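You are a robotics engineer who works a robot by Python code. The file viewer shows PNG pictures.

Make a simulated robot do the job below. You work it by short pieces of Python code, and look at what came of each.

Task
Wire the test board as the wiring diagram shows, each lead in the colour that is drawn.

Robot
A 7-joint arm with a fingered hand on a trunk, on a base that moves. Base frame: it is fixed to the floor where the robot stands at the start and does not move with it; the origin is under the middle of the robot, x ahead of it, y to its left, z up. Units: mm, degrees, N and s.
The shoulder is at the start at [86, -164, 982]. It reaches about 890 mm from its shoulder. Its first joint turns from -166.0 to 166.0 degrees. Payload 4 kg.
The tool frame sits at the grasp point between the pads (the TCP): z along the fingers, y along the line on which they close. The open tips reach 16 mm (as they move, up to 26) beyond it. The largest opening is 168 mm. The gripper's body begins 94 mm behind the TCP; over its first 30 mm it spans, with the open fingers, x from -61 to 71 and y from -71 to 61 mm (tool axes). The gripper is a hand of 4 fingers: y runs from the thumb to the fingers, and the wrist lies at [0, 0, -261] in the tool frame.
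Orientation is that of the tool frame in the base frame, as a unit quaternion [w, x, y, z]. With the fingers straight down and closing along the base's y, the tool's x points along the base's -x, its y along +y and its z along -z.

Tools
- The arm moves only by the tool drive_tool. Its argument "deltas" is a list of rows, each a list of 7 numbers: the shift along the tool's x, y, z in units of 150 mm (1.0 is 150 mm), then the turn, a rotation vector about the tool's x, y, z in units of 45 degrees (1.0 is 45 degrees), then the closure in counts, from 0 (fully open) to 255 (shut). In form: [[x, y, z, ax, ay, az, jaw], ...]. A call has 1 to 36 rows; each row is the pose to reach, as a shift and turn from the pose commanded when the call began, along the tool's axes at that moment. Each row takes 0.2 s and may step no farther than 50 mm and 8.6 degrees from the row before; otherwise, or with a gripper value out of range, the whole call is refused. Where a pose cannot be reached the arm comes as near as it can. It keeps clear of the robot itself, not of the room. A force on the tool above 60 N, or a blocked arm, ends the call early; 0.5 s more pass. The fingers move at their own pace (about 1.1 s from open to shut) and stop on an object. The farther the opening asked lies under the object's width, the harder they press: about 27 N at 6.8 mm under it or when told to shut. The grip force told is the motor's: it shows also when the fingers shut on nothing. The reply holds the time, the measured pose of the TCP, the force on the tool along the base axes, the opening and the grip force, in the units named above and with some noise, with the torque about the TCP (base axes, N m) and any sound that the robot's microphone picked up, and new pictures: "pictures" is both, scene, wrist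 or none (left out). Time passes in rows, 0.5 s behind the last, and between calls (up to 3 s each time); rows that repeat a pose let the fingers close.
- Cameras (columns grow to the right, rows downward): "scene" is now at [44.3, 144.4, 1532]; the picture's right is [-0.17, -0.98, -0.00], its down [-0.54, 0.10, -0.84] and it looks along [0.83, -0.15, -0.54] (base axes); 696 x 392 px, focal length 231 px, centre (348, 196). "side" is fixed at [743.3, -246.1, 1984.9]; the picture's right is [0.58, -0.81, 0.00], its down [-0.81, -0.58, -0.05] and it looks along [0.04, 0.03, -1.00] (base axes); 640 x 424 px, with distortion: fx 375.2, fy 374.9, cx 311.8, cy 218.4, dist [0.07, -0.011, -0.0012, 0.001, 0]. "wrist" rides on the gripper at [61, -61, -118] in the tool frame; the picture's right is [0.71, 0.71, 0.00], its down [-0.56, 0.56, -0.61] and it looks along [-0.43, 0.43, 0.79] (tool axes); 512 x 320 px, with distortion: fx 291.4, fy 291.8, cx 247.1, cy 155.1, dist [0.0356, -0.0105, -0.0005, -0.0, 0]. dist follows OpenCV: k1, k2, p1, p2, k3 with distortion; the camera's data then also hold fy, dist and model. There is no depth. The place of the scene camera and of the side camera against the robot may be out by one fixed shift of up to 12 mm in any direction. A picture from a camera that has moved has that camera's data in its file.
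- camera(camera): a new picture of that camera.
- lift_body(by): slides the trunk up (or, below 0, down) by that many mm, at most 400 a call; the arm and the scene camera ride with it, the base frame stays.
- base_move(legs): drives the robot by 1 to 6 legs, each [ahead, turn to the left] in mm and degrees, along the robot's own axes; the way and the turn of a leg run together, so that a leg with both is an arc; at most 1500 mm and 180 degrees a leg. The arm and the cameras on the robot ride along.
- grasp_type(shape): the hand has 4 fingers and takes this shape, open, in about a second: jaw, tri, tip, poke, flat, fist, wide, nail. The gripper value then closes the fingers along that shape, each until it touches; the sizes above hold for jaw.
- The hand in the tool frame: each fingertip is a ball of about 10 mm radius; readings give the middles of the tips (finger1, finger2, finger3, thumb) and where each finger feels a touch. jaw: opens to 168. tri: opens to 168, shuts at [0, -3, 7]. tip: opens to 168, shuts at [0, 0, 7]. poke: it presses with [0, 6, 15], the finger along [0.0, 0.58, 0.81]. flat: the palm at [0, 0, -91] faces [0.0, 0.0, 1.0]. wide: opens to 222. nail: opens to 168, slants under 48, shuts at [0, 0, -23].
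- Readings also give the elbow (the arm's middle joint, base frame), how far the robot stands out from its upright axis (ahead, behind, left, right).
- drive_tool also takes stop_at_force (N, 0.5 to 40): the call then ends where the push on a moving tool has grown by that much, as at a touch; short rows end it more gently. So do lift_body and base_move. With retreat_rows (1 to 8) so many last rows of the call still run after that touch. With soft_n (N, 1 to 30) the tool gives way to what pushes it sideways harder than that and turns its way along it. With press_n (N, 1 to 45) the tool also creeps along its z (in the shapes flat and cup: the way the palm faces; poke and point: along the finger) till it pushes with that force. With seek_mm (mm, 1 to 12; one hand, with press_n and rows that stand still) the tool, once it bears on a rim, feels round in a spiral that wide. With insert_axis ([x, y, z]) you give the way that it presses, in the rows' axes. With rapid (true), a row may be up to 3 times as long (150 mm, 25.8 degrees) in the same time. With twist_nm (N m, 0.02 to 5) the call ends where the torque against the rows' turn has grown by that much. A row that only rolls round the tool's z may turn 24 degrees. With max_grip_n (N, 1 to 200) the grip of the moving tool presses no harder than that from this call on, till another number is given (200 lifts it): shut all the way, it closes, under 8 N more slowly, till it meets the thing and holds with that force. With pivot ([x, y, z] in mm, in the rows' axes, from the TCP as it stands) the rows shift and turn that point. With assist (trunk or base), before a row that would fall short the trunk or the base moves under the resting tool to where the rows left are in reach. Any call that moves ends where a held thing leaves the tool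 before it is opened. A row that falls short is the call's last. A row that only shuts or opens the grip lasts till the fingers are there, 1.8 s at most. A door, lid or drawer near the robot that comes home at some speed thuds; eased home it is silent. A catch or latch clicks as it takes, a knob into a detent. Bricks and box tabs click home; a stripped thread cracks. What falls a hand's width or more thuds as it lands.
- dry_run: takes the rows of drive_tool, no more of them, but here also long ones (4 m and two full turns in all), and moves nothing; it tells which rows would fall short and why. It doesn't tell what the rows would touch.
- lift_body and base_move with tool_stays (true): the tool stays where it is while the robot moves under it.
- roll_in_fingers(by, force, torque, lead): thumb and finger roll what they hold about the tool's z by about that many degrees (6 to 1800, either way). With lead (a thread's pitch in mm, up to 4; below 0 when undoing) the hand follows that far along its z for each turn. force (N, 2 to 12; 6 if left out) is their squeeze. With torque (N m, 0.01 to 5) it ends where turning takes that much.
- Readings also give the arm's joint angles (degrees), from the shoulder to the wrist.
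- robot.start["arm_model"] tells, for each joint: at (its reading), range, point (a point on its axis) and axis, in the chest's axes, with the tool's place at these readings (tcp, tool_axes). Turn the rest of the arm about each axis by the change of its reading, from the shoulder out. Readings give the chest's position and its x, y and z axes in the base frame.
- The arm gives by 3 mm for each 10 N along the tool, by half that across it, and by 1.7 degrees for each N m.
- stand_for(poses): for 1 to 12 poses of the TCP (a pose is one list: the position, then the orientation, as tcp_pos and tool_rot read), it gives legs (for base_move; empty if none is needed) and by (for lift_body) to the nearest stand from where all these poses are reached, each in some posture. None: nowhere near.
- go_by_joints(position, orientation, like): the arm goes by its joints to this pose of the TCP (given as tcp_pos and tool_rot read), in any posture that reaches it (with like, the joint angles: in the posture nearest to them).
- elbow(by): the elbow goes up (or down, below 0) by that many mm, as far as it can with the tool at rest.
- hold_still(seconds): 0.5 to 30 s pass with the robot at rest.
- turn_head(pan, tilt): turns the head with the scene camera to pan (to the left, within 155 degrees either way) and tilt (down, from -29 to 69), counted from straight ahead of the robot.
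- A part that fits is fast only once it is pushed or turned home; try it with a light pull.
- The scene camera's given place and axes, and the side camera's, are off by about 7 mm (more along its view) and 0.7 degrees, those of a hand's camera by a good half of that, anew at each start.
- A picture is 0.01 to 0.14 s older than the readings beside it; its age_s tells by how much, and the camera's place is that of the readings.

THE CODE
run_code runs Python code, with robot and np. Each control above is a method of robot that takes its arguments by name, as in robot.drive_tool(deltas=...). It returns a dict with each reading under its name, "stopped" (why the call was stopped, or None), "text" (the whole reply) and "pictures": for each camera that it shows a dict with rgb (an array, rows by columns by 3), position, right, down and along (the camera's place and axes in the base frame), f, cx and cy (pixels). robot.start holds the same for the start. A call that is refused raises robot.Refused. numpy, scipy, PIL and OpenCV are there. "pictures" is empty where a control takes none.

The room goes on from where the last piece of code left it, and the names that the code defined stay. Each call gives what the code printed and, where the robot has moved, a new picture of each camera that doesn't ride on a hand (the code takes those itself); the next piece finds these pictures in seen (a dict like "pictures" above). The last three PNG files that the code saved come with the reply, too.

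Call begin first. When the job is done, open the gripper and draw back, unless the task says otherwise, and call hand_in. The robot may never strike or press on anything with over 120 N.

Request:
begin()

```text
The code runs in /workdir/runs/start0.
time_s: 0.0
tcp_pos: [327.7, -354.9, 1099.6]
tool_rot: [0.0, 0.0, 1.0, 0.0]
force: [0.2, -0.4, -1.1]
wrist_torque: [0.02, 0.0, -0.02]
finger_gap: 167.8
grip_force: 0.1
shape: jaw
fingertips: [[93.5, -0.4, 6.7], [-0.4, 92.5, 7.4], [-92.2, -0.1, 6.8], [-0.1, -93.7, 7.1]]
joint angles: [81.0, -41.6, -3.1, 93.2, -4.8, 89.9, -124.5]
elbow: [102.1, -178.4, 1325.9]
trunk travel left (down, up): [-545.0, 45.0]
robot x, y, heading: [4.0, -3.1, 0.1]
stands out: [433.0, 255.0, 267.0, 459.0]
chest position: [0.1, 0.2, 1061.9]
chest axes: [[1.0, 0.0, 0.0], [0.0, 1.0, 0.0001], [0.0, -0.0001, 1.0]]
head pan, tilt: [-10.1, 33.0]
at 0 s; pictures: scene, side
```

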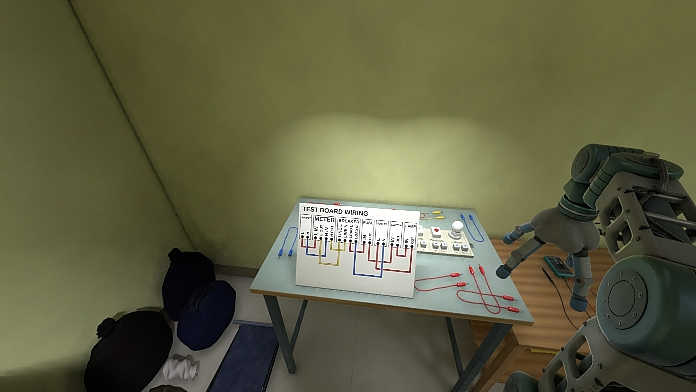

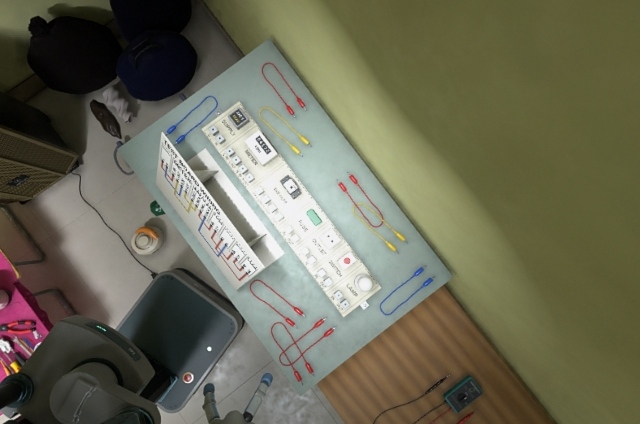

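```python
import numpy as np, cv2
from PIL import Image
print(robot.start.keys())
print(robot.start['arm_model'])
for k,p in robot.start['pictures'].items():
    print(k,{a:b for a,b in p.items() if a!='rgb'})
def save(im,name,box=None,s=1):
    if box is not None:
        x0,y0,x1,y1=box; im=im[y0:y1,x0:x1]
    im=cv2.resize(im,None,fx=s,fy=s,interpolation=cv2.INTER_CUBIC)
    Image.fromarray(im).save(name)
P=robot.start['pictures']
save(P['scene']['rgb'],'a.png',(240,180,560,340),4)
save(P['side']['rgb'],'b.png',(100,20,480,410),3)
```

```text
dict_keys(['stopped', 'text', 'time_s', 'tcp_pos', 'tool_rot', 'force', 'wrist_torque', 'finger_gap', 'grip_force', 'shape', 'fingertips', 'joint angles', 'elbow', 'trunk travel left (down, up)', 'robot x, y, heading', 'stands out', 'chest position', 'chest axes', 'head pan, tilt', 'pictures', 'arm_model'])
{'at': [80.97, -41.61, -3.12, 93.18, -4.82, 89.93, -124.54], 'range': [[-164.0, 164.0], [-135.0, 135.0], [-84.0, 118.0], [2.0, 147.0], [-84.0, 84.0], [-115.0, 115.0], [-172.0, 172.0]], 'point': [[60.0, 0.1, -159.7], [86.1, -163.9, -79.7], [86.1, -163.9, 0.1], [102.8, -177.6, 263.9], [266.4, -311.7, 299.6], [328.1, -354.2, 299.6], [328.1, -354.2, 229.6]], 'axis': [[0.0, -0.0001, -1.0], [0.0, -0.0001, -1.0], [0.6342, 0.7732, -0.0001], [0.6342, 0.7732, -0.0001], [-0.0009, 0.0006, -1.0], [0.5671, 0.8237, 0.0], [0.0001, 0.0, -1.0]], 'slides': [False, False, False, False, False, False, False], 'tcp': [328.1, -354.2, 38.8], 'tool_axes': [[-1.0, 0.0, -0.0001], [0.0, 1.0, 0.0], [0.0001, 0.0, -1.0]]}
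scene {'position': array([  44.3,  144.4, 1532. ]), 'right': array([-1.750e-01, -9.846e-01, -1.000e-04]), 'down': array([-0.5359,  0.0953, -0.8389]), 'along': array([ 0.826 , -0.1468, -0.5443]), 'f': 231.2, 'cx': 348.0, 'cy': 196.0, 'age_s': 0.036}
wrist {'position': array([ 266.3, -415. , 1218.6]), 'right': array([-0.7076,  0.7066, -0.001 ]), 'down': array([0.5571, 0.5588, 0.6143]), 'along': array([ 0.4346,  0.4341, -0.789 ]), 'f': 291.4, 'cx': 247.1, 'cy': 155.1, 'fy': 291.8, 'dist': array([ 0.0356, -0.0105, -0.0005, -0.    ,  0.    ]), 'model': 'radial', 'age_s': 0.033}
side {'position': array([ 743.3, -246.1, 1984.9]), 'right': array([ 0.5822, -0.813 ,  0.    ]), 'down': array([-0.812 , -0.5814, -0.0516]), 'along': array([ 0.0419,  0.03  , -0.9987]), 'f': 375.2, 'cx': 311.8, 'cy': 218.4, 'fy': 374.9, 'dist': array([ 0.07  , -0.011 , -0.0012,  0.001 ,  0.    ]), 'model': 'radial', 'age_s': 0.046}
at 0 s; pictures: a.png, b.png
```

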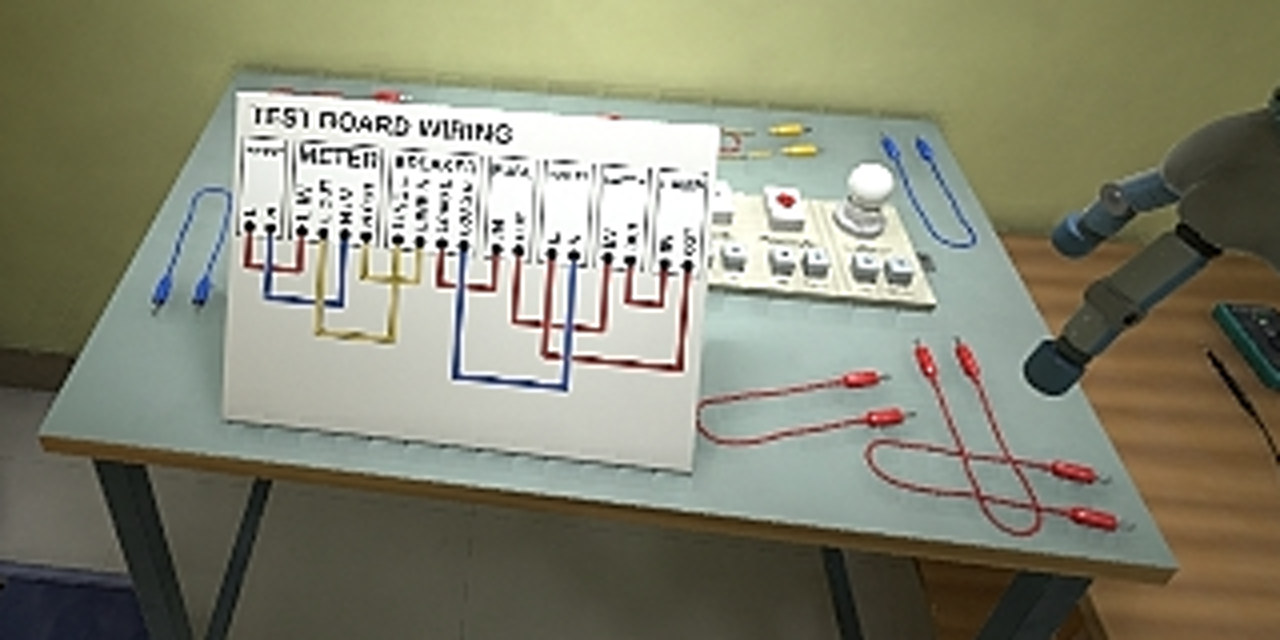

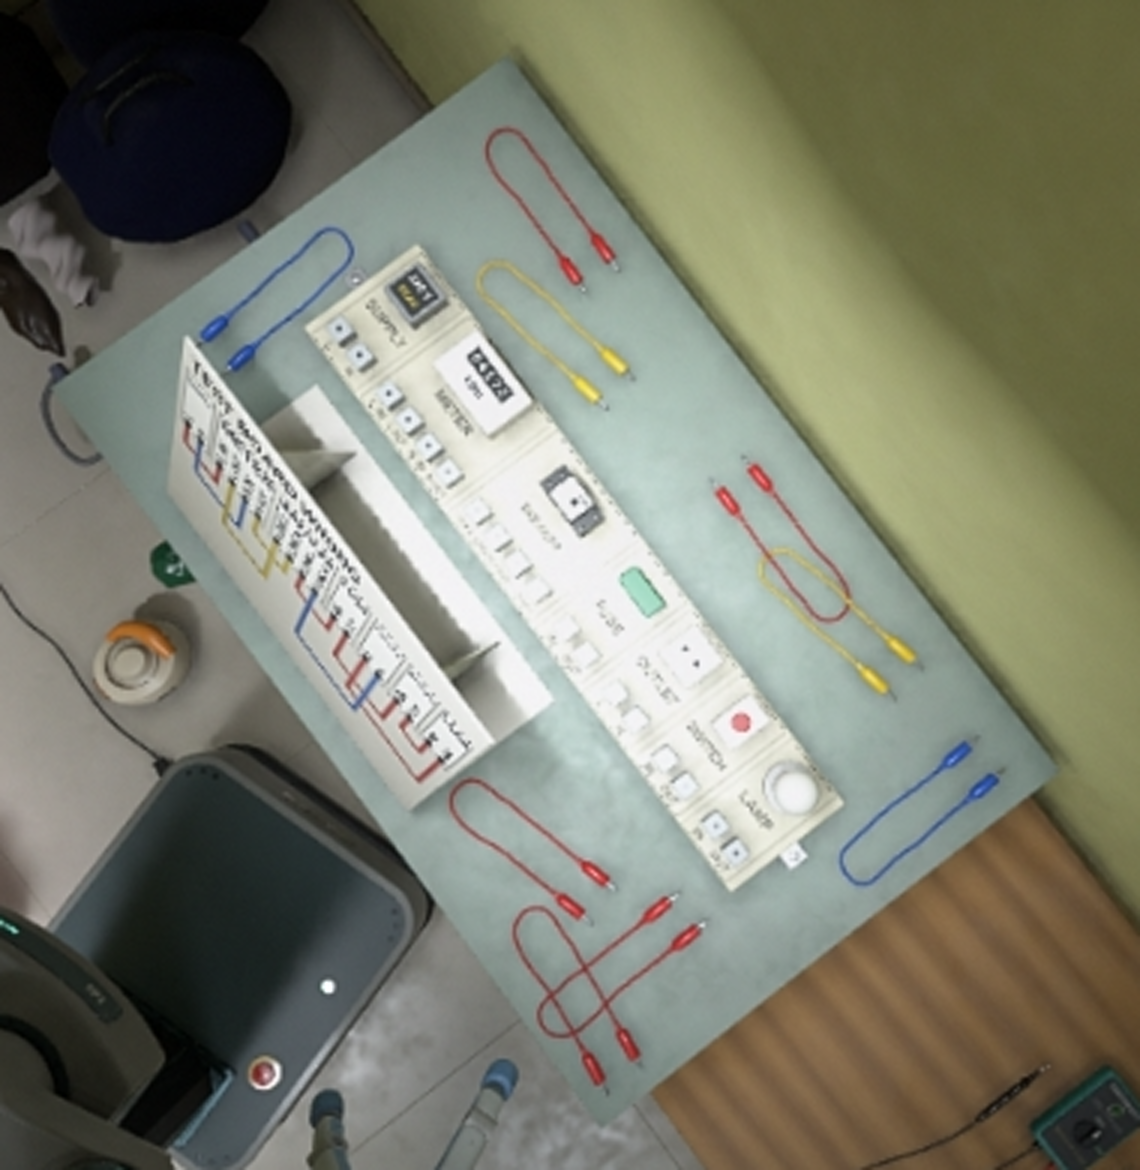

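```python
from scipy.spatial.transform import Rotation as Rot
np.set_printoptions(precision=1,suppress=True,linewidth=160)
def Kd(p):
    K=np.array([[p['f'],0,p['cx']],[0,p.get('fy',p['f']),p['cy']],[0,0,1.]])
    return K,np.array(p.get('dist',np.zeros(5)),float)
def Rc(p):
    M=np.stack([p['right'],p['down'],p['along']],1)
    U,_,Vt=np.linalg.svd(M); return U@Vt
def ray(p,uv):
    K,d=Kd(p)
    n=cv2.undistortPoints(np.array([[uv]],float),K,d)[0,0]
    v=Rc(p)@np.array([n[0],n[1],1]); return np.array(p['position'],float),v/np.linalg.norm(v)
def onz(p,uv,z):
    o,v=ray(p,uv); return o+v*(z-o[2])/v[2]
def proj(p,X):
    K,d=Kd(p); X=np.atleast_2d(np.array(X,float))
    Xc=(X-p['position'])@Rc(p)
    return cv2.projectPoints(Xc,np.zeros(3),np.zeros(3),K,d)[0][:,0]
def tri(obs):
    A=np.zeros((3,3));b=np.zeros(3);rs=[]
    for p,uv in obs:
        o,v=ray(p,uv);M=np.eye(3)-np.outer(v,v);A+=M;b+=M@o;rs.append((o,M))
    X=np.linalg.solve(A,b)
    return X,np.array([np.linalg.norm(M@(X-o)) for o,M in rs])
sc=lambda u,v:(240+u/4-.375,180+v/4-.375)
sd=lambda u,v:(100+u/3-.33,20+v/3-.33)
for n,a,b in [('FL',(40,436),(54,385)),('FR',(1176,567),(605,1122)),('BL',(236,72),(510,60)),('BR',(940,120),(1056,772)),
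  ('cardTL',(236,93),(187,337)),('cardTR',(718,125),(494,745)),('cardBL',(224,417),(168,492)),('cardBR',(692,470),(411,808)),('bulb',(870,184),(793,791)),('sockOUT',(899,265),(736,851)),('boardFR',(936,303),(731,888))]:
    print(n,tri([(P['scene'],sc(*a)),(P['side'],sd(*b))]))
save(P['wrist']['rgb'],'a.png',None,2)
```

```text
FL (array([617.3, 407.5, 799.8]), array([4.8, 4.8]))
FR (array([ 335.6, -499.5,  800.3]), array([4.4, 4.4]))
BL (array([1176.1,  228.6,  807.4]), array([0.4, 0.4]))
BR (array([ 891.2, -670.5,  814.3]), array([7.4, 7.4]))
cardTL (array([ 739.9,  200.7, 1066. ]), array([2.2, 2.2]))
cardTR (array([ 615.8, -196.9, 1069.2]), array([2., 2.]))
cardBL (array([596.9, 241.7, 814.4]), array([4., 4.]))
cardBR (array([ 476.8, -153.1,  809.5]), array([4.6, 4.6]))
bulb (array([ 721.3, -450.8,  879.7]), array([4.7, 4.7]))
sockOUT (array([ 639.1, -444.9,  840.5]), array([3.6, 3.6]))
boardFR (array([ 602.9, -467. ,  819.4]), array([5.2, 5.2]))
at 0 s; pictures: a.png
```

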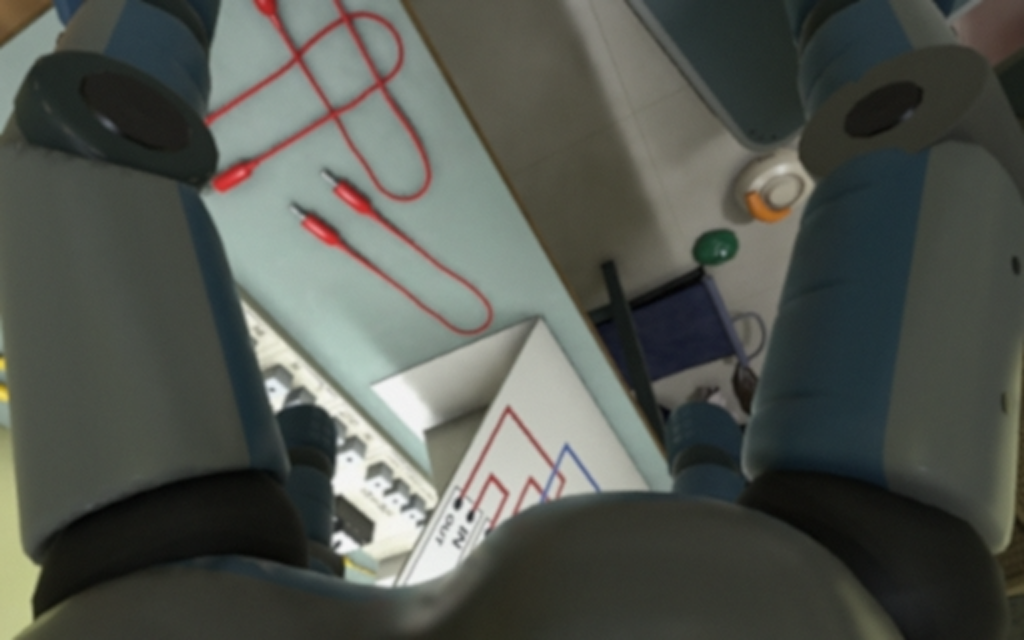

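```python
r=robot.turn_head(pan=-55,tilt=35)
ims=[]
def still(j,n=1,**k): return robot.drive_tool(deltas=[[0,0,0,0,0,0,j]]*n,**k)
for sh in ['tip','nail','tri']:
    r=robot.grasp_type(shape=sh); print(sh,r['fingertips'],r['finger_gap'])
    row=[]
    for j in [128,200,235,255]:
        r=still(j,1,pictures='both'); print(j,r['fingertips'],r['finger_gap'],r['grip_force'])
        if j==235:
            row=[r['pictures']['scene']['rgb'],r['pictures']['wrist']['rgb']]
    c=proj(r['pictures']['scene'],r['tcp_pos'])[0].astype(int)
    a=cv2.resize(row[0][c[1]-110:c[1]+50,c[0]-80:c[0]+112],None,fx=3,fy=3,interpolation=cv2.INTER_CUBIC)
    b=cv2.resize(row[1],None,fx=1.5,fy=1.5,interpolation=cv2.INTER_CUBIC)
    Image.fromarray(np.hstack([a,b])).save(sh+'.png')
print(r['text'])
```

```text
tip [[118.8, 0.1, -9.1], [-0.4, 92.5, 7.4], [-119.2, -0.6, -8.7], [-0.1, -93.7, 7.1]] 167.8
128 [[123.8, 0.1, -12.7], [-0.1, 51.7, 6.7], [-123.9, 0.1, -13.4], [0.1, -51.0, 7.6]] 83.0 0.0
200 [[123.8, 0.1, -12.7], [-0.7, 26.3, 5.9], [-123.9, 0.1, -13.4], [0.8, -27.0, 6.9]] 36.3 0.2
235 [[121.6, 0.1, -11.2], [0.1, 10.6, 2.6], [-122.6, -0.2, -10.7], [0.4, -12.0, 4.4]] 13.2 0.1
255 [[118.7, -0.2, -8.3], [-0.6, 7.7, 6.0], [-119.1, 0.0, -8.3], [0.0, -6.7, 5.6]] 0.3 26.4
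nail [[123.2, 0.3, -12.3], [-0.5, 84.6, 9.6], [-122.6, 0.4, -11.6], [0.3, -87.5, 10.1]] 167.3
128 [[123.2, 0.3, -12.3], [-0.6, 43.8, 5.7], [-122.6, 0.4, -11.6], [0.4, -45.9, 6.4]] 71.3 0.1
200 [[124.5, -0.1, -13.4], [0.2, 28.0, -22.2], [-123.8, 0.2, -13.0], [0.8, -28.0, -22.5]] 37.1 0.1
235 [[122.8, 0.0, -12.4], [0.0, 14.8, -25.2], [-122.7, 0.1, -11.5], [0.2, -15.2, -24.1]] 13.1 0.1
255 [[120.0, -0.6, -10.2], [0.5, 5.1, -24.4], [-120.3, -0.1, -10.4], [0.3, -6.6, -25.0]] 0.1 27.4
tri [[94.5, -0.3, 7.2], [0.0, 83.5, 9.9], [-94.3, 0.3, 7.5], [0.2, -88.4, 8.0]] 166.6
128 [[50.4, 0.5, 7.4], [0.4, 51.3, 7.7], [-51.2, 0.1, 6.6], [-0.4, -50.8, 6.9]] 82.6 0.0
200 [[26.9, 0.0, 7.1], [-0.1, 27.3, 6.6], [-27.2, 0.2, 7.0], [-0.2, -26.7, 7.2]] 35.6 0.0
235 [[9.8, -0.8, 3.5], [0.1, 10.5, 2.8], [-10.3, -0.1, 3.2], [-0.2, -12.9, 4.2]] 16.9 18.1
255 [[8.3, 0.1, 7.8], [0.0, 10.6, 8.4], [-7.1, 0.0, 7.4], [-0.2, -9.8, 6.6]] 0.0 27.1
time_s: 23.1
tcp_pos: [327.7, -354.9, 1099.6]
tool_rot: [0.0, 0.0, 1.0, 0.0]
force: [0.2, 0.2, 0.0]
mean force: [-0.15, 0.23, 0.11]
wrist_torque: [0.01, 0.05, -0.02]
finger_gap: 0.0
grip_force: 27.1
shape: tri
fingertips: [[8.3, 0.1, 7.8], [0.0, 10.6, 8.4], [-7.1, 0.0, 7.4], [-0.2, -9.8, 6.6]]
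joint angles: [81.0, -41.6, -3.1, 93.2, -4.8, 89.9, -124.5]
elbow: [102.1, -178.4, 1325.9]
joints allow a turn about the tool's z of: [360.0, -90.0]
trunk travel left (down, up): [-545.0, 45.0]
robot x, y, heading: [4.0, -3.1, 0.1]
stands out: [387.0, 255.0, 267.0, 439.0]
chest position: [0.1, 0.2, 1061.9]
chest axes: [[1.0, 0.0, 0.0], [0.0, 1.0, 0.0001], [0.0, -0.0001, 1.0]]
head pan, tilt: [-55.0, 35.1]
at 23 s; pictures: scene, side, tip.png, nail.png, tri.png
```

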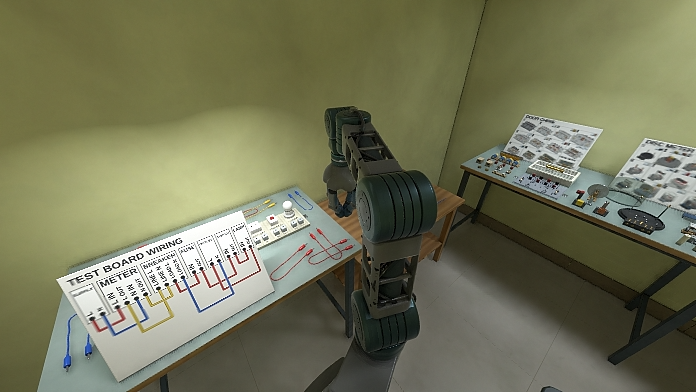

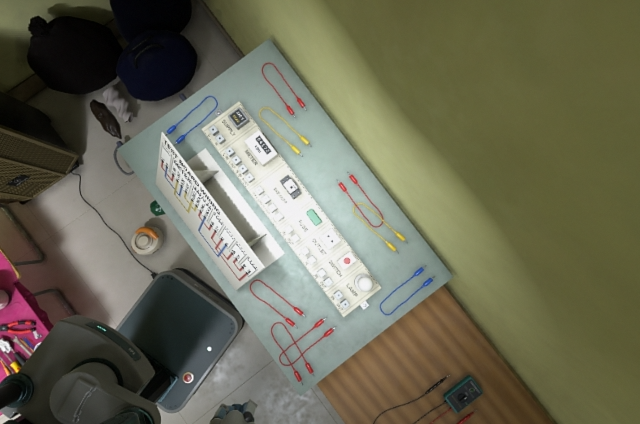

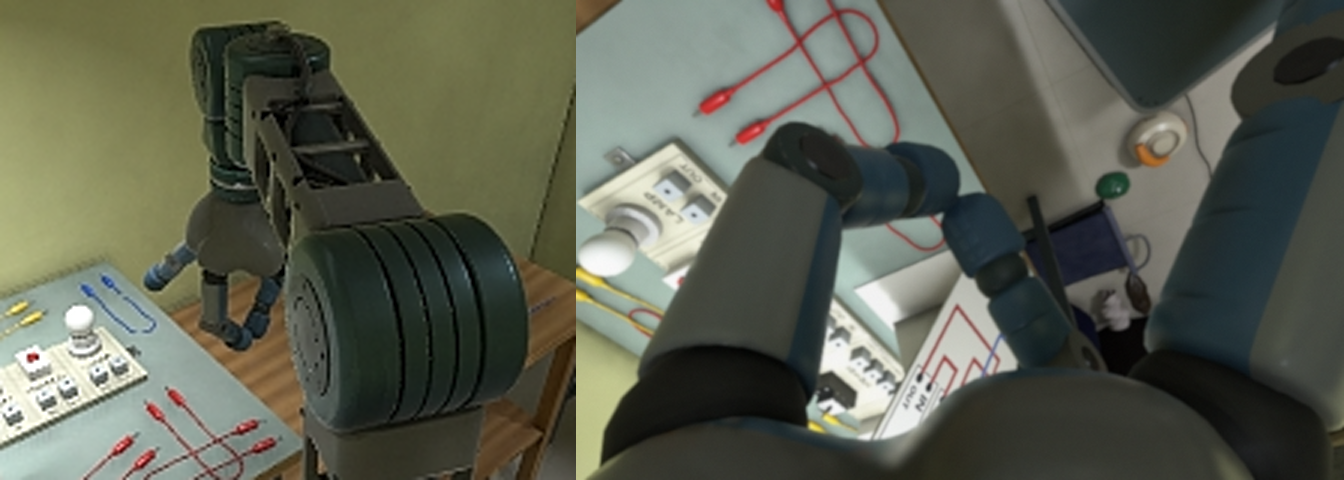

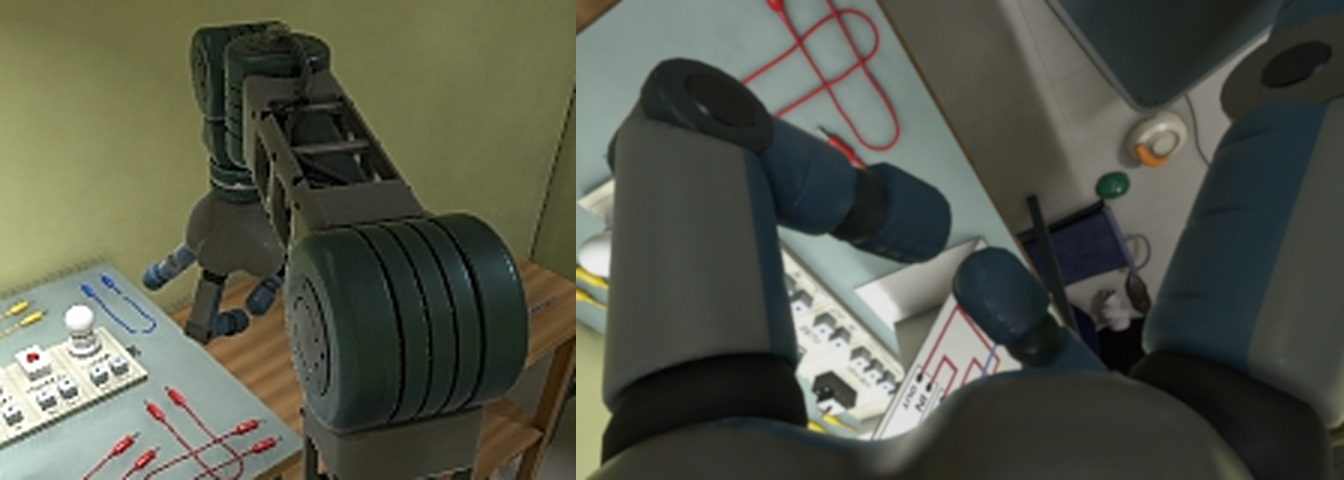

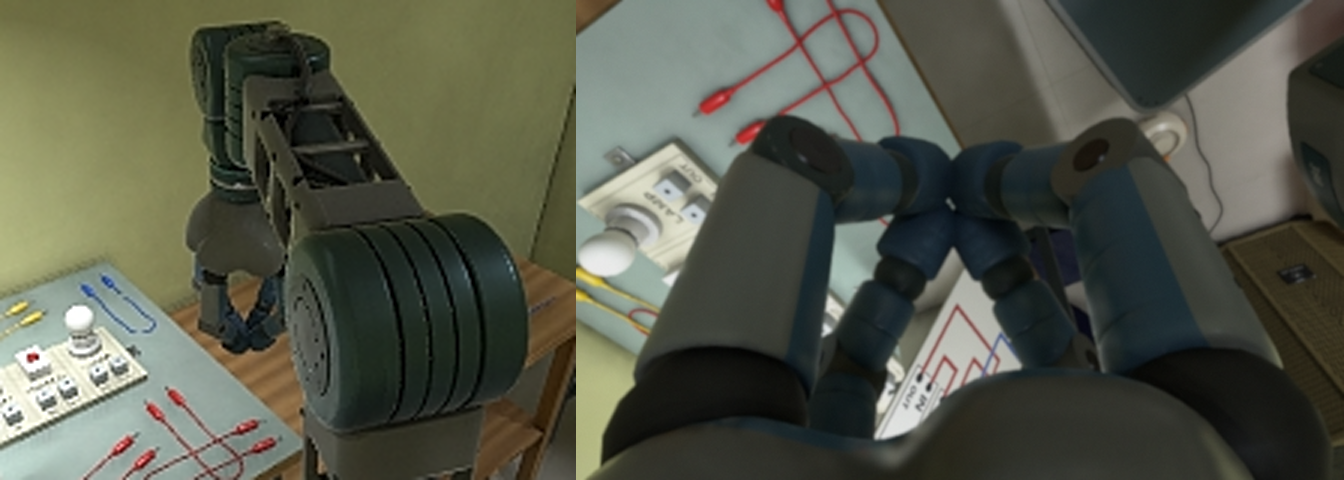

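```python
S={'r':r}
def upd(r): S['r']=r; return r
def qR(q): return Rot.from_quat([q[1],q[2],q[3],q[0]]).as_matrix()
def Rq(R):
    q=Rot.from_matrix(R).as_quat(); return [float(q[3]),float(q[0]),float(q[1]),float(q[2])]
def pose(): return np.array(S['r']['tcp_pos'],float),qR(S['r']['tool_rot'])
r=upd(robot.grasp_type(shape='tip'))
r=upd(robot.turn_head(pan=48,tilt=10)); p1=r['pictures']['scene']
c=proj(p1,[[739.9,200.7,1066],[615.8,-196.9,1069],[596.9,241.7,814],[476.8,-153,810]]);print(c)
def rect(p,O,A,B,na,nb,s):
    # O corner, A,B unit axes; na,nb mm; s px/mm
    a,b=np.meshgrid(np.arange(int(na*s))/s,np.arange(int(nb*s))/s)
    X=np.array(O,float)+a.reshape(-1,1)*A+b.reshape(-1,1)*B
    Xc=(X-p['position'])@Rc(p); K,d=Kd(p)
    x=Xc[:,0]/Xc[:,2];y=Xc[:,1]/Xc[:,2];r2=x*x+y*y
    f=1+d[0]*r2+d[1]*r2*r2
    xx=x*f+2*d[2]*x*y+d[3]*(r2+2*x*x);yy=y*f+d[2]*(r2+2*y*y)+2*d[3]*x*y
    u=(K[0,0]*xx+K[0,2]).reshape(a.shape).astype(np.float32);v=(K[1,1]*yy+K[1,2]).reshape(a.shape).astype(np.float32)
    bad=((Xc[:,2]<1)|(r2>4)).reshape(a.shape);u[bad]=-10
    return cv2.remap(p['rgb'],u,v,cv2.INTER_CUBIC)
un=lambda v:np.array(v,float)/np.linalg.norm(v)
r=upd(robot.turn_head(pan=42,tilt=25)); p1=r['pictures']['scene']
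TL=np.array([739.9,200.7,1066]);TR=np.array([615.8,-196.9,1069]);BL=np.array([596.9,241.7,814])
A=un(TR-TL);B=un(BL-TL)
Image.fromarray(rect(p1,TL-20*A-20*B,A,B,460,330,2.5)).save('a.png')
r=upd(robot.turn_head(pan=40,tilt=60)); Image.fromarray(r['pictures']['scene']['rgb']).save('b.png')
r=upd(robot.turn_head(pan=140,tilt=55)); Image.fromarray(r['pictures']['scene']['rgb']).save('c.png')
r=upd(robot.turn_head(pan=-10,tilt=60))
```

```text
[[ 595.2  380.1]
 [1427.2  903.4]
 [ 544.6  504.4]
 [1321.3 1396. ]]
at 34 s; pictures: scene, side, a.png, b.png, c.png
```

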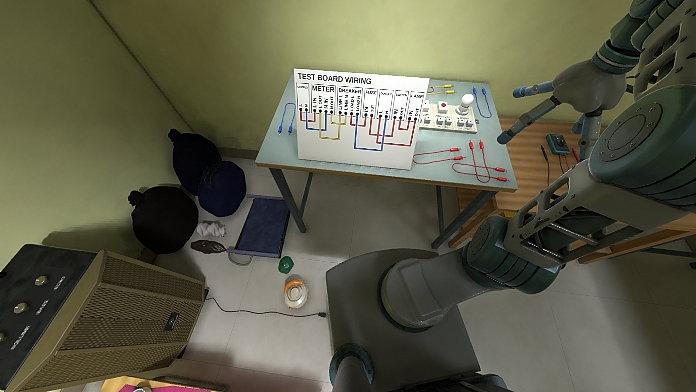

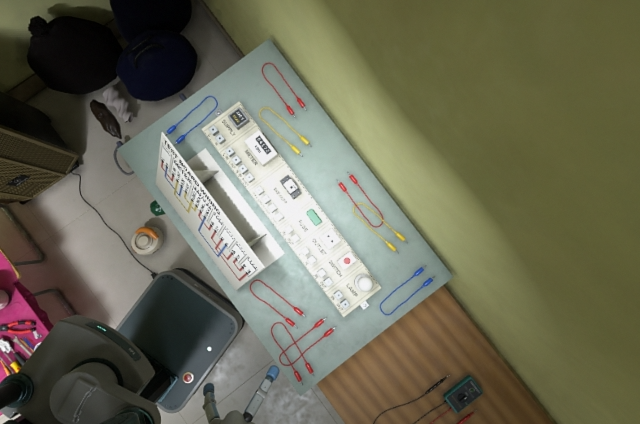

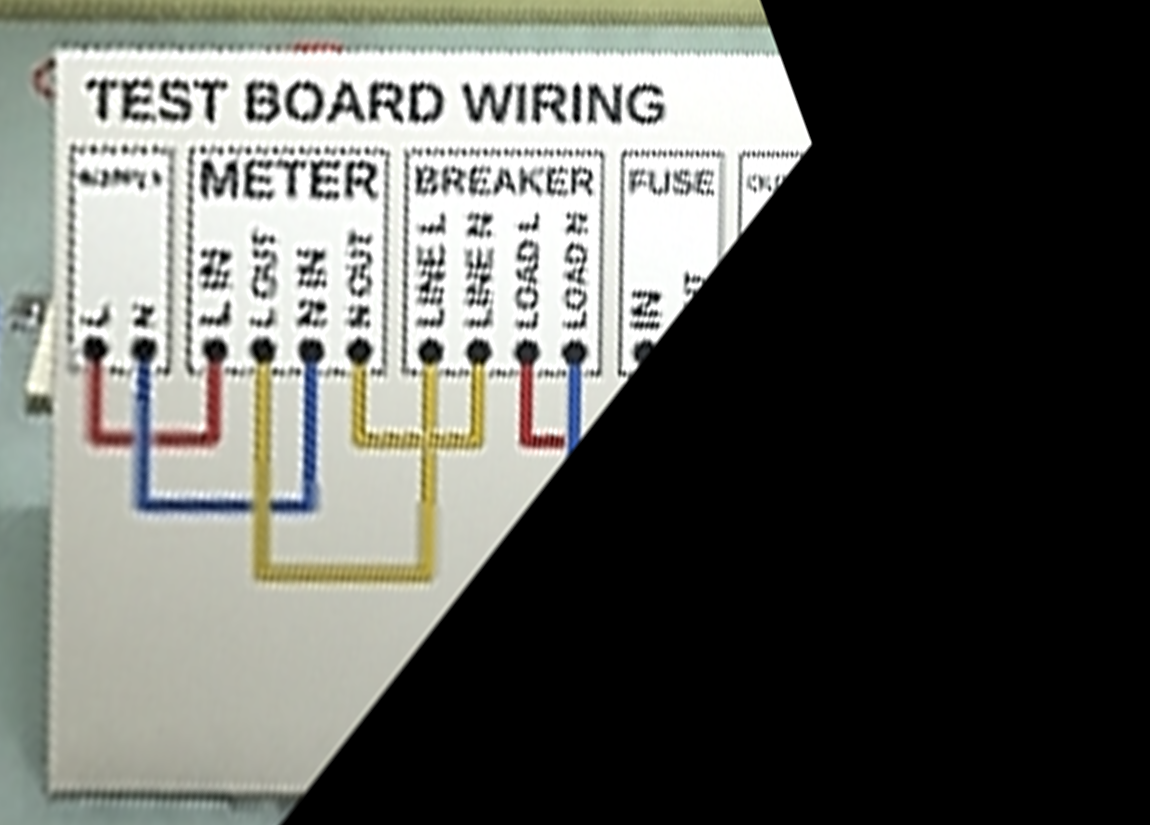

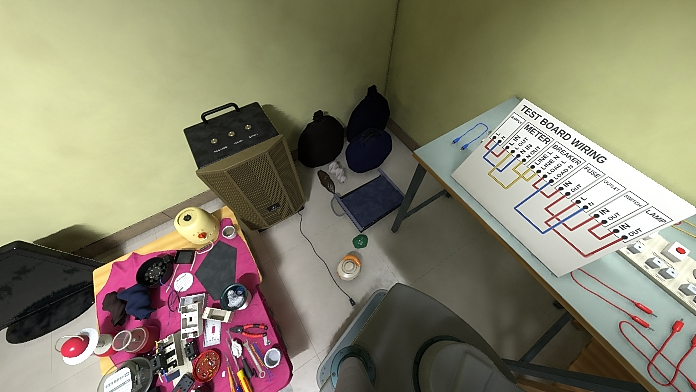

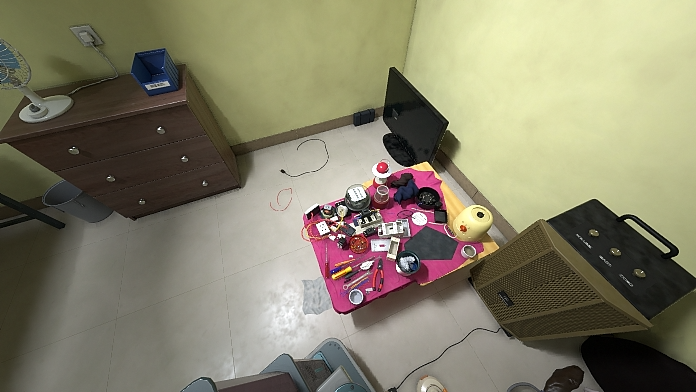

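```python
r=upd(robot.turn_head(pan=28,tilt=60)); p1=r['pictures']['scene']
Image.fromarray(rect(p1,TL-20*A-20*B,A,B,460,330,2.5)).save('a.png')
S['j']=0
p_,R_=pose(); S['cp']=p_; S['cR']=R_
def rows_to(targets,j=None,step=40,ang=7.5,p0=None,R0=None):
    if p0 is None: p0,R0=S['cp'],S['cR']
    rows=[];pa,Ra=p0,R0;j=S['j'] if j is None else j
    for pb,Rb in targets:
        pb=np.array(pb,float); Rb=Ra if Rb is None else Rb
        rv=Rot.from_matrix(Ra.T@Rb).as_rotvec()
        n=int(max(1,np.ceil(np.linalg.norm(pb-pa)/step),np.ceil(np.degrees(np.linalg.norm(rv))/ang)))
        for i in range(1,n+1):
            p=pa+(pb-pa)*i/n;R=Ra@Rot.from_rotvec(rv*i/n).as_matrix()
            rows.append([*map(float,R0.T@(p-p0)/150),*map(float,np.degrees(Rot.from_matrix(R0.T@R).as_rotvec())/45),int(j)])
        pa,Ra=pb,Rb
    return rows,pa,Ra
def sync():
    S['cp'],S['cR']=pose()
def path(targets,j=None,step=40,ang=7.5,hold=0,**k):
    rows,pb,Rb=rows_to(targets,j,step,ang)
    rows+= [rows[-1]]*hold
    assert len(rows)<=36,len(rows)
    r=upd(robot.drive_tool(deltas=rows,**k))
    if j is not None:S['j']=j
    S['cp'],S['cR']=pb,Rb
    p,R=pose()
    e=np.linalg.norm(p-pb);ea=np.degrees(np.linalg.norm(Rot.from_matrix(R.T@Rb).as_rotvec()))
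    if r['stopped'] or e>3 or ea>1.5:
        print('  !! stopped',r['stopped'],'err',round(e,1),round(ea,1),'at',p,'F',r['force'])
        if r['stopped'] or e>8: sync()
    return r
def go(p,R=None,**k): return path([(p,R)],**k)
def down(yaw):
    # tool z down, tool x at heading yaw (deg, base frame)
    a=np.radians(yaw);x=np.array([np.cos(a),np.sin(a),0]);z=np.array([0,0,-1.]);return np.stack([x,np.cross(z,x),z],1)
def wp(): return robot.camera(camera='wrist')['pictures']['wrist']
def dry(targets):
    rows,_,_=rows_to(targets,None,400,90); return robot.dry_run(deltas=rows)['text']
print(dry([([480,-380,1000],down(180)),([480,-380,930],None)]))
r=go([480,-400,1000],down(180),pictures='wrist'); W1=r['pictures']['wrist']
r=go([480,-400,900],down(180),pictures='wrist'); W2=r['pictures']['wrist']
save(W1['rgb'],'b.png',None,2);save(W2['rgb'],'c.png',None,2)
print(r['text'])
```

```text
every row is in reach
fingertips at the last pose, as now bent (base frame): [[356.0, -379.0, 943.0], [480.0, -285.0, 923.0], [604.0, -379.0, 942.0], [480.0, -472.0, 923.0]]
  !! stopped None err 3.2 0.3 at [ 478.7 -397.2  999. ] F [-0.5, -0.3, -0.4]
time_s: 37.6
tcp_pos: [479.6, -401.5, 901.5]
tool_rot: [-0.001, 0.0, 1.0, 0.001]
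force: [0.4, -0.5, -0.3]
wrist_torque: [0.02, -0.01, 0.02]
finger_gap: 168.0
grip_force: 0.0
shape: tip
fingertips: [[123.2, 0.0, -12.9], [-0.4, 93.2, 6.7], [-124.4, 1.1, -12.8], [-0.1, -93.0, 7.4]]
joint angles: [67.9, -33.2, 31.1, 87.5, -0.1, 61.5, -124.6]
elbow: [259.6, -249.4, 1266.7]
joints allow a turn about the tool's z of: [310.0, -50.0]
trunk travel left (down, up): [-545.0, 45.0]
robot x, y, heading: [4.0, -3.1, 0.1]
stands out: [617.0, 255.0, 267.0, 506.0]
chest position: [0.1, 0.3, 1061.6]
chest axes: [[1.0, 0.0, 0.0001], [0.0, 1.0, -0.0001], [-0.0001, 0.0001, 1.0]]
head pan, tilt: [28.0, 59.9]
at 38 s; pictures: scene, side, a.png, b.png, c.png
```

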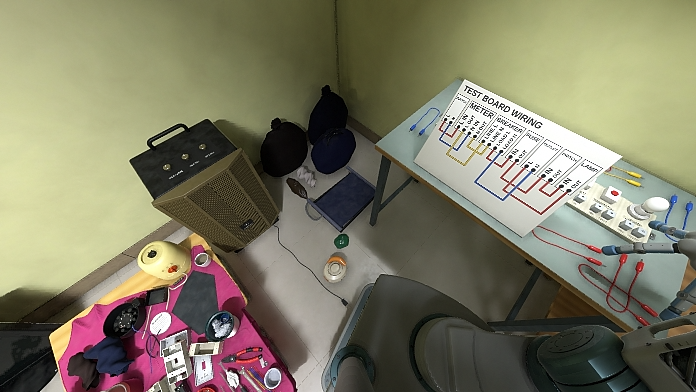

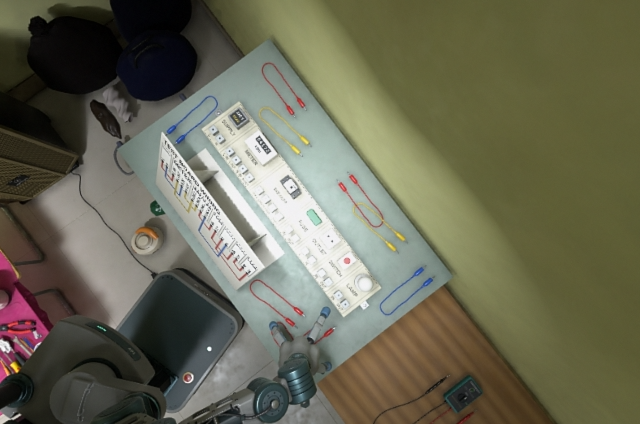

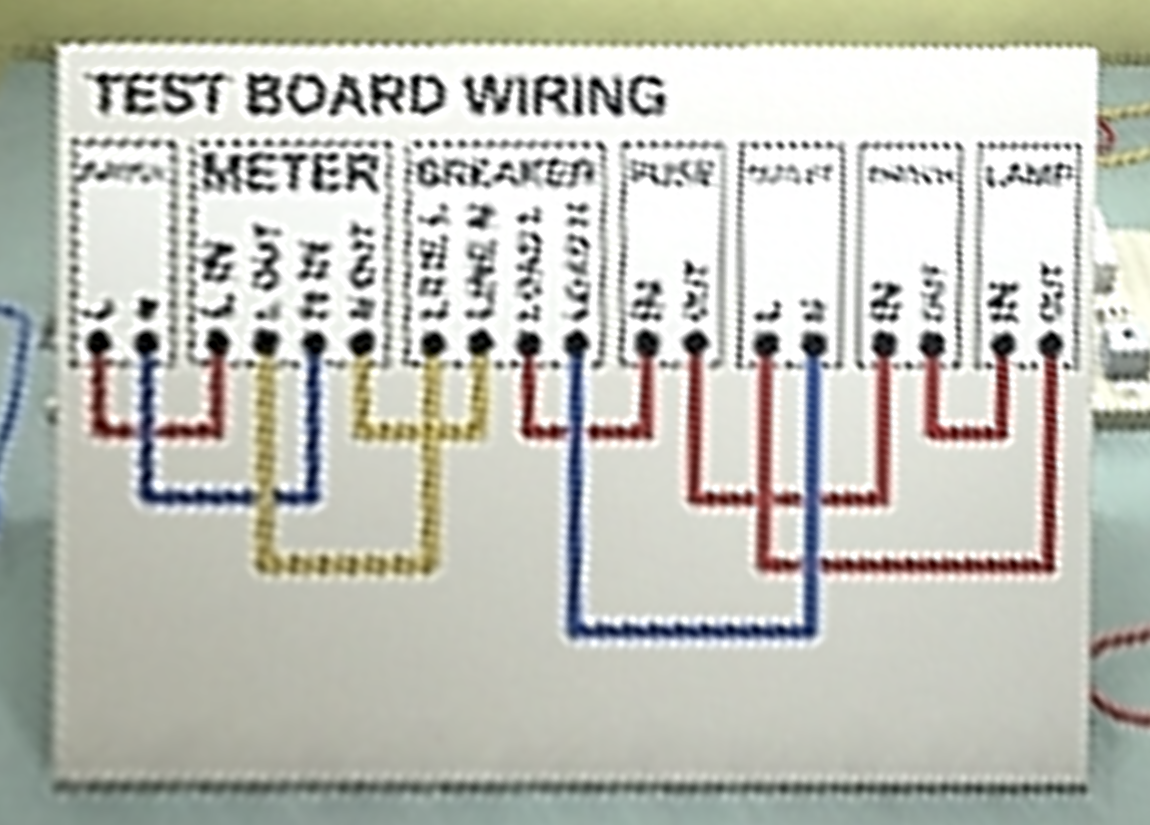

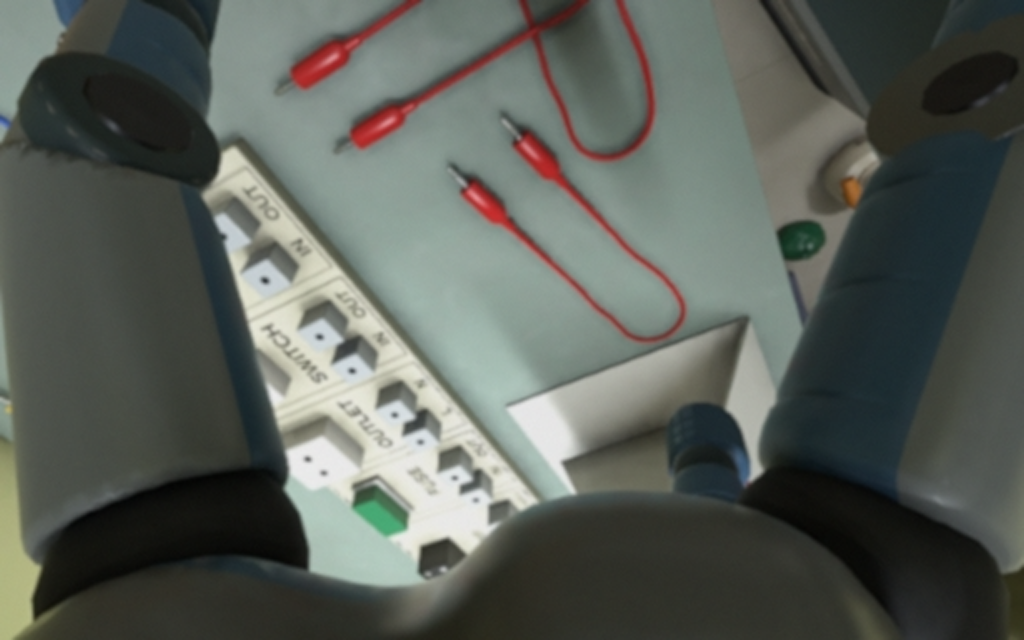

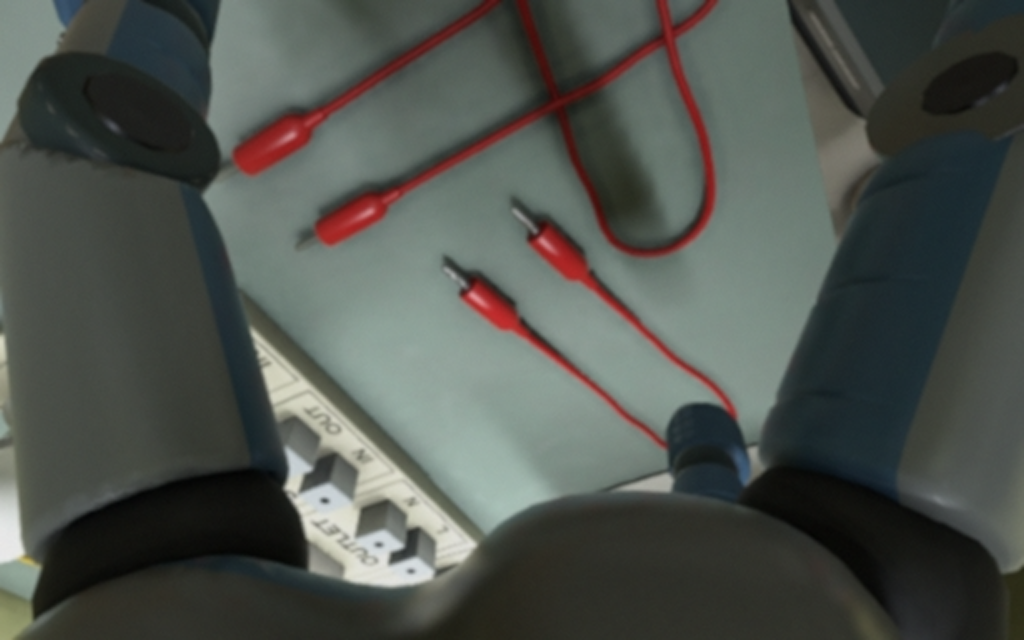

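```python
AM=robot.start['arm_model']
def fk(q,cpos,cax):
    # returns joint points and tool pose in base frame
    R=np.eye(3);t=np.zeros(3);pts=[]
    for i in range(7):
        a=np.array(AM['axis'][i]);c=np.array(AM['point'][i])
        pts.append(R@c+t)
        Ri=Rot.from_rotvec(un(a)*np.radians(q[i]-AM['at'][i])).as_matrix()
        t=R@(c-Ri@c)+t;R=R@Ri
    C=np.array(cax,float).T
    pts.append(R@np.array(AM['tcp'])+t)
    return np.array(pts)@C.T+cpos, C@R@np.array(AM['tool_axes']).T
def arm(r=None):
    r=r or S['r']; return fk(r['joint angles'],np.array(r['chest position']),r['chest axes'])
print(arm()[0])
for i in range(5):
    r=robot.hold_still(seconds=0.5); print(r['tcp_pos'],r['tool_rot'],r['joint angles'],r['force'])
r=robot.camera(camera='wrist'); print(r.keys(), r['pictures']['wrist']['position'])
CAL=[]
def shot(r=None):
    if r is None or 'wrist' not in r['pictures']:
        p=wp(); r=S['r']
    else: p=r['pictures']['wrist']
    p=dict(p);p['tp']=np.array(r['tcp_pos'],float);p['tR']=qR(r['tool_rot']);p['cp']=S['cp'].copy();p['cR']=S['cR'].copy();p['q']=r['joint angles']
    return p
go([480,-400,960])
print(dry([([640,-410,960],down(180)),([640,-410,950],down(90)),([640,-410,950],down(0)),([640,-410,950],down(-90))]))
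go([640,-410,960])
for yaw in [215,170,125,80,35,-10,-55,-100]:
    r=go([640,-410,945],down(yaw),hold=2,pictures='wrist'); CAL.append(shot(r)); print(yaw,r['tcp_pos'],r['joint angles'])
def mosaic(ims,nc,name,s=1):
    ims=[cv2.resize(i,None,fx=s,fy=s,interpolation=cv2.INTER_CUBIC) if s!=1 else i for i in ims]
    while len(ims)%nc: ims.append(np.zeros_like(ims[0]))
    Image.fromarray(np.vstack([np.hstack(ims[i:i+nc]) for i in range(0,len(ims),nc)])).save(name)
mosaic([c['rgb'][:280,90:430] for c in CAL],4,'a.png')
```

```text
[[  60.1    0.4  901.9]
 [ 122.6 -153.5  981.9]
 [ 122.6 -153.4 1061.7]
 [ 259.2 -248.1 1267.7]
 [ 426.1 -363.5 1198.1]
 [ 480.3 -400.9 1162.3]
 [ 480.2 -400.8 1092.3]
 [ 480.  -400.5  901.5]]
[479.4, -401.9, 901.3] [0.0, 0.0, 1.0, 0.0] [67.9, -33.3, 31.0, 87.6, 0.0, 61.4, -124.6] [-0.1, 0.7, 0.2]
[479.4, -401.9, 901.4] [0.0, 0.0, 1.0, 0.0] [67.9, -33.3, 31.0, 87.6, 0.0, 61.4, -124.6] [0.1, -0.1, -0.6]
[479.4, -401.9, 901.4] [0.0, 0.0, 1.0, 0.0] [67.9, -33.3, 31.0, 87.6, 0.0, 61.4, -124.6] [0.7, 0.1, -0.5]
[479.5, -401.9, 901.4] [0.0, 0.0, 1.0, 0.0] [67.9, -33.3, 31.0, 87.6, 0.0, 61.4, -124.6] [0.4, -0.6, 0.1]
[479.5, -401.9, 901.4] [0.0, 0.0, 1.0, 0.0] [67.9, -33.3, 31.0, 87.6, 0.0, 61.4, -124.6] [0.0, -0.8, -0.5]
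dict_keys(['stopped', 'text', 'taken', 'pictures']) [ 418.5 -460.9 1017.5]
would fall short: row 1, 2, 3, 4 (row 1: the arm can't take that pose from this posture; short by 16.0 mm and 0.0 degrees; no clear posture reaches the last pose from here; it does with the base 100.0 mm ahead and 0.0 to the left; it does with the tool turned by [0.0, -15.0, 0.0] degrees about the base axes; with assist the robot looks for a place from which the rows are in reach)
fingertips at the last pose, as now bent (base frame): [[640.0, -533.0, 963.0], [546.0, -409.0, 943.0], [640.0, -285.0, 962.0], [733.0, -409.0, 943.0]]
  !! stopped None err 16.9 0.0 at [ 623.3 -407.5  961.1] F [0.2, 0.3, -0.2]
  !! stopped None err 21.6 31.4 at [ 624.1 -407.9  959.4] F [-0.7, -0.4, -0.3]
215 [624.1, -407.9, 959.4] [35.6, 0.3, 63.8, 18.3, 0.0, 97.9, -129.4]
  !! stopped None err 16.2 10.0 at [ 627.3 -408.1  954.8] F [0.2, 0.8, 0.4]
170 [627.3, -408.1, 954.8] [36.6, -1.2, 65.4, 16.5, 0.0, 98.1, -125.4]
  !! stopped None err 10.7 31.3 at [ 630.9 -406.4  949.3] F [-0.7, -0.2, 0.2]
125 [630.9, -406.4, 949.3] [34.8, 0.8, 68.5, 12.1, -0.3, 99.2, -101.5]
  !! stopped None err 9.2 55.1 at [ 632.8 -406.3  949.3] F [-0.8, -0.2, -0.2]
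80 [632.8, -406.3, 949.3] [34.2, 1.5, 64.4, 18.8, 0.3, 96.0, -81.1]
  !! stopped None err 8.2 71.4 at [ 633.9 -405.1  947.4] F [0.5, -0.5, 0.3]
35 [633.9, -405.1, 947.4] [33.7, 2.2, 67.1, 14.2, -1.4, 98.1, -50.8]
  !! stopped None err 8.7 87.7 at [ 632.4 -405.7  944.8] F [0.5, -0.2, 0.3]
-10 [632.4, -405.7, 944.8] [40.2, -6.2, 66.4, 16.5, -1.9, 96.8, -19.7]
  !! stopped None err 8.1 84.8 at [ 633.6 -405.2  943.7] F [-1.0, 0.0, -0.4]
-55 [633.6, -405.2, 943.7] [36.4, -1.3, 67.5, 14.3, -1.7, 97.8, 26.9]
  !! stopped None err 8.5 100.7 at [ 633.3 -404.8  944.8] F [-0.2, 0.2, -0.7]
-100 [633.3, -404.8, 944.8] [35.4, -0.2, 67.0, 14.6, -1.0, 97.9, 55.0]
at 54 s; pictures: scene, side, a.png
```

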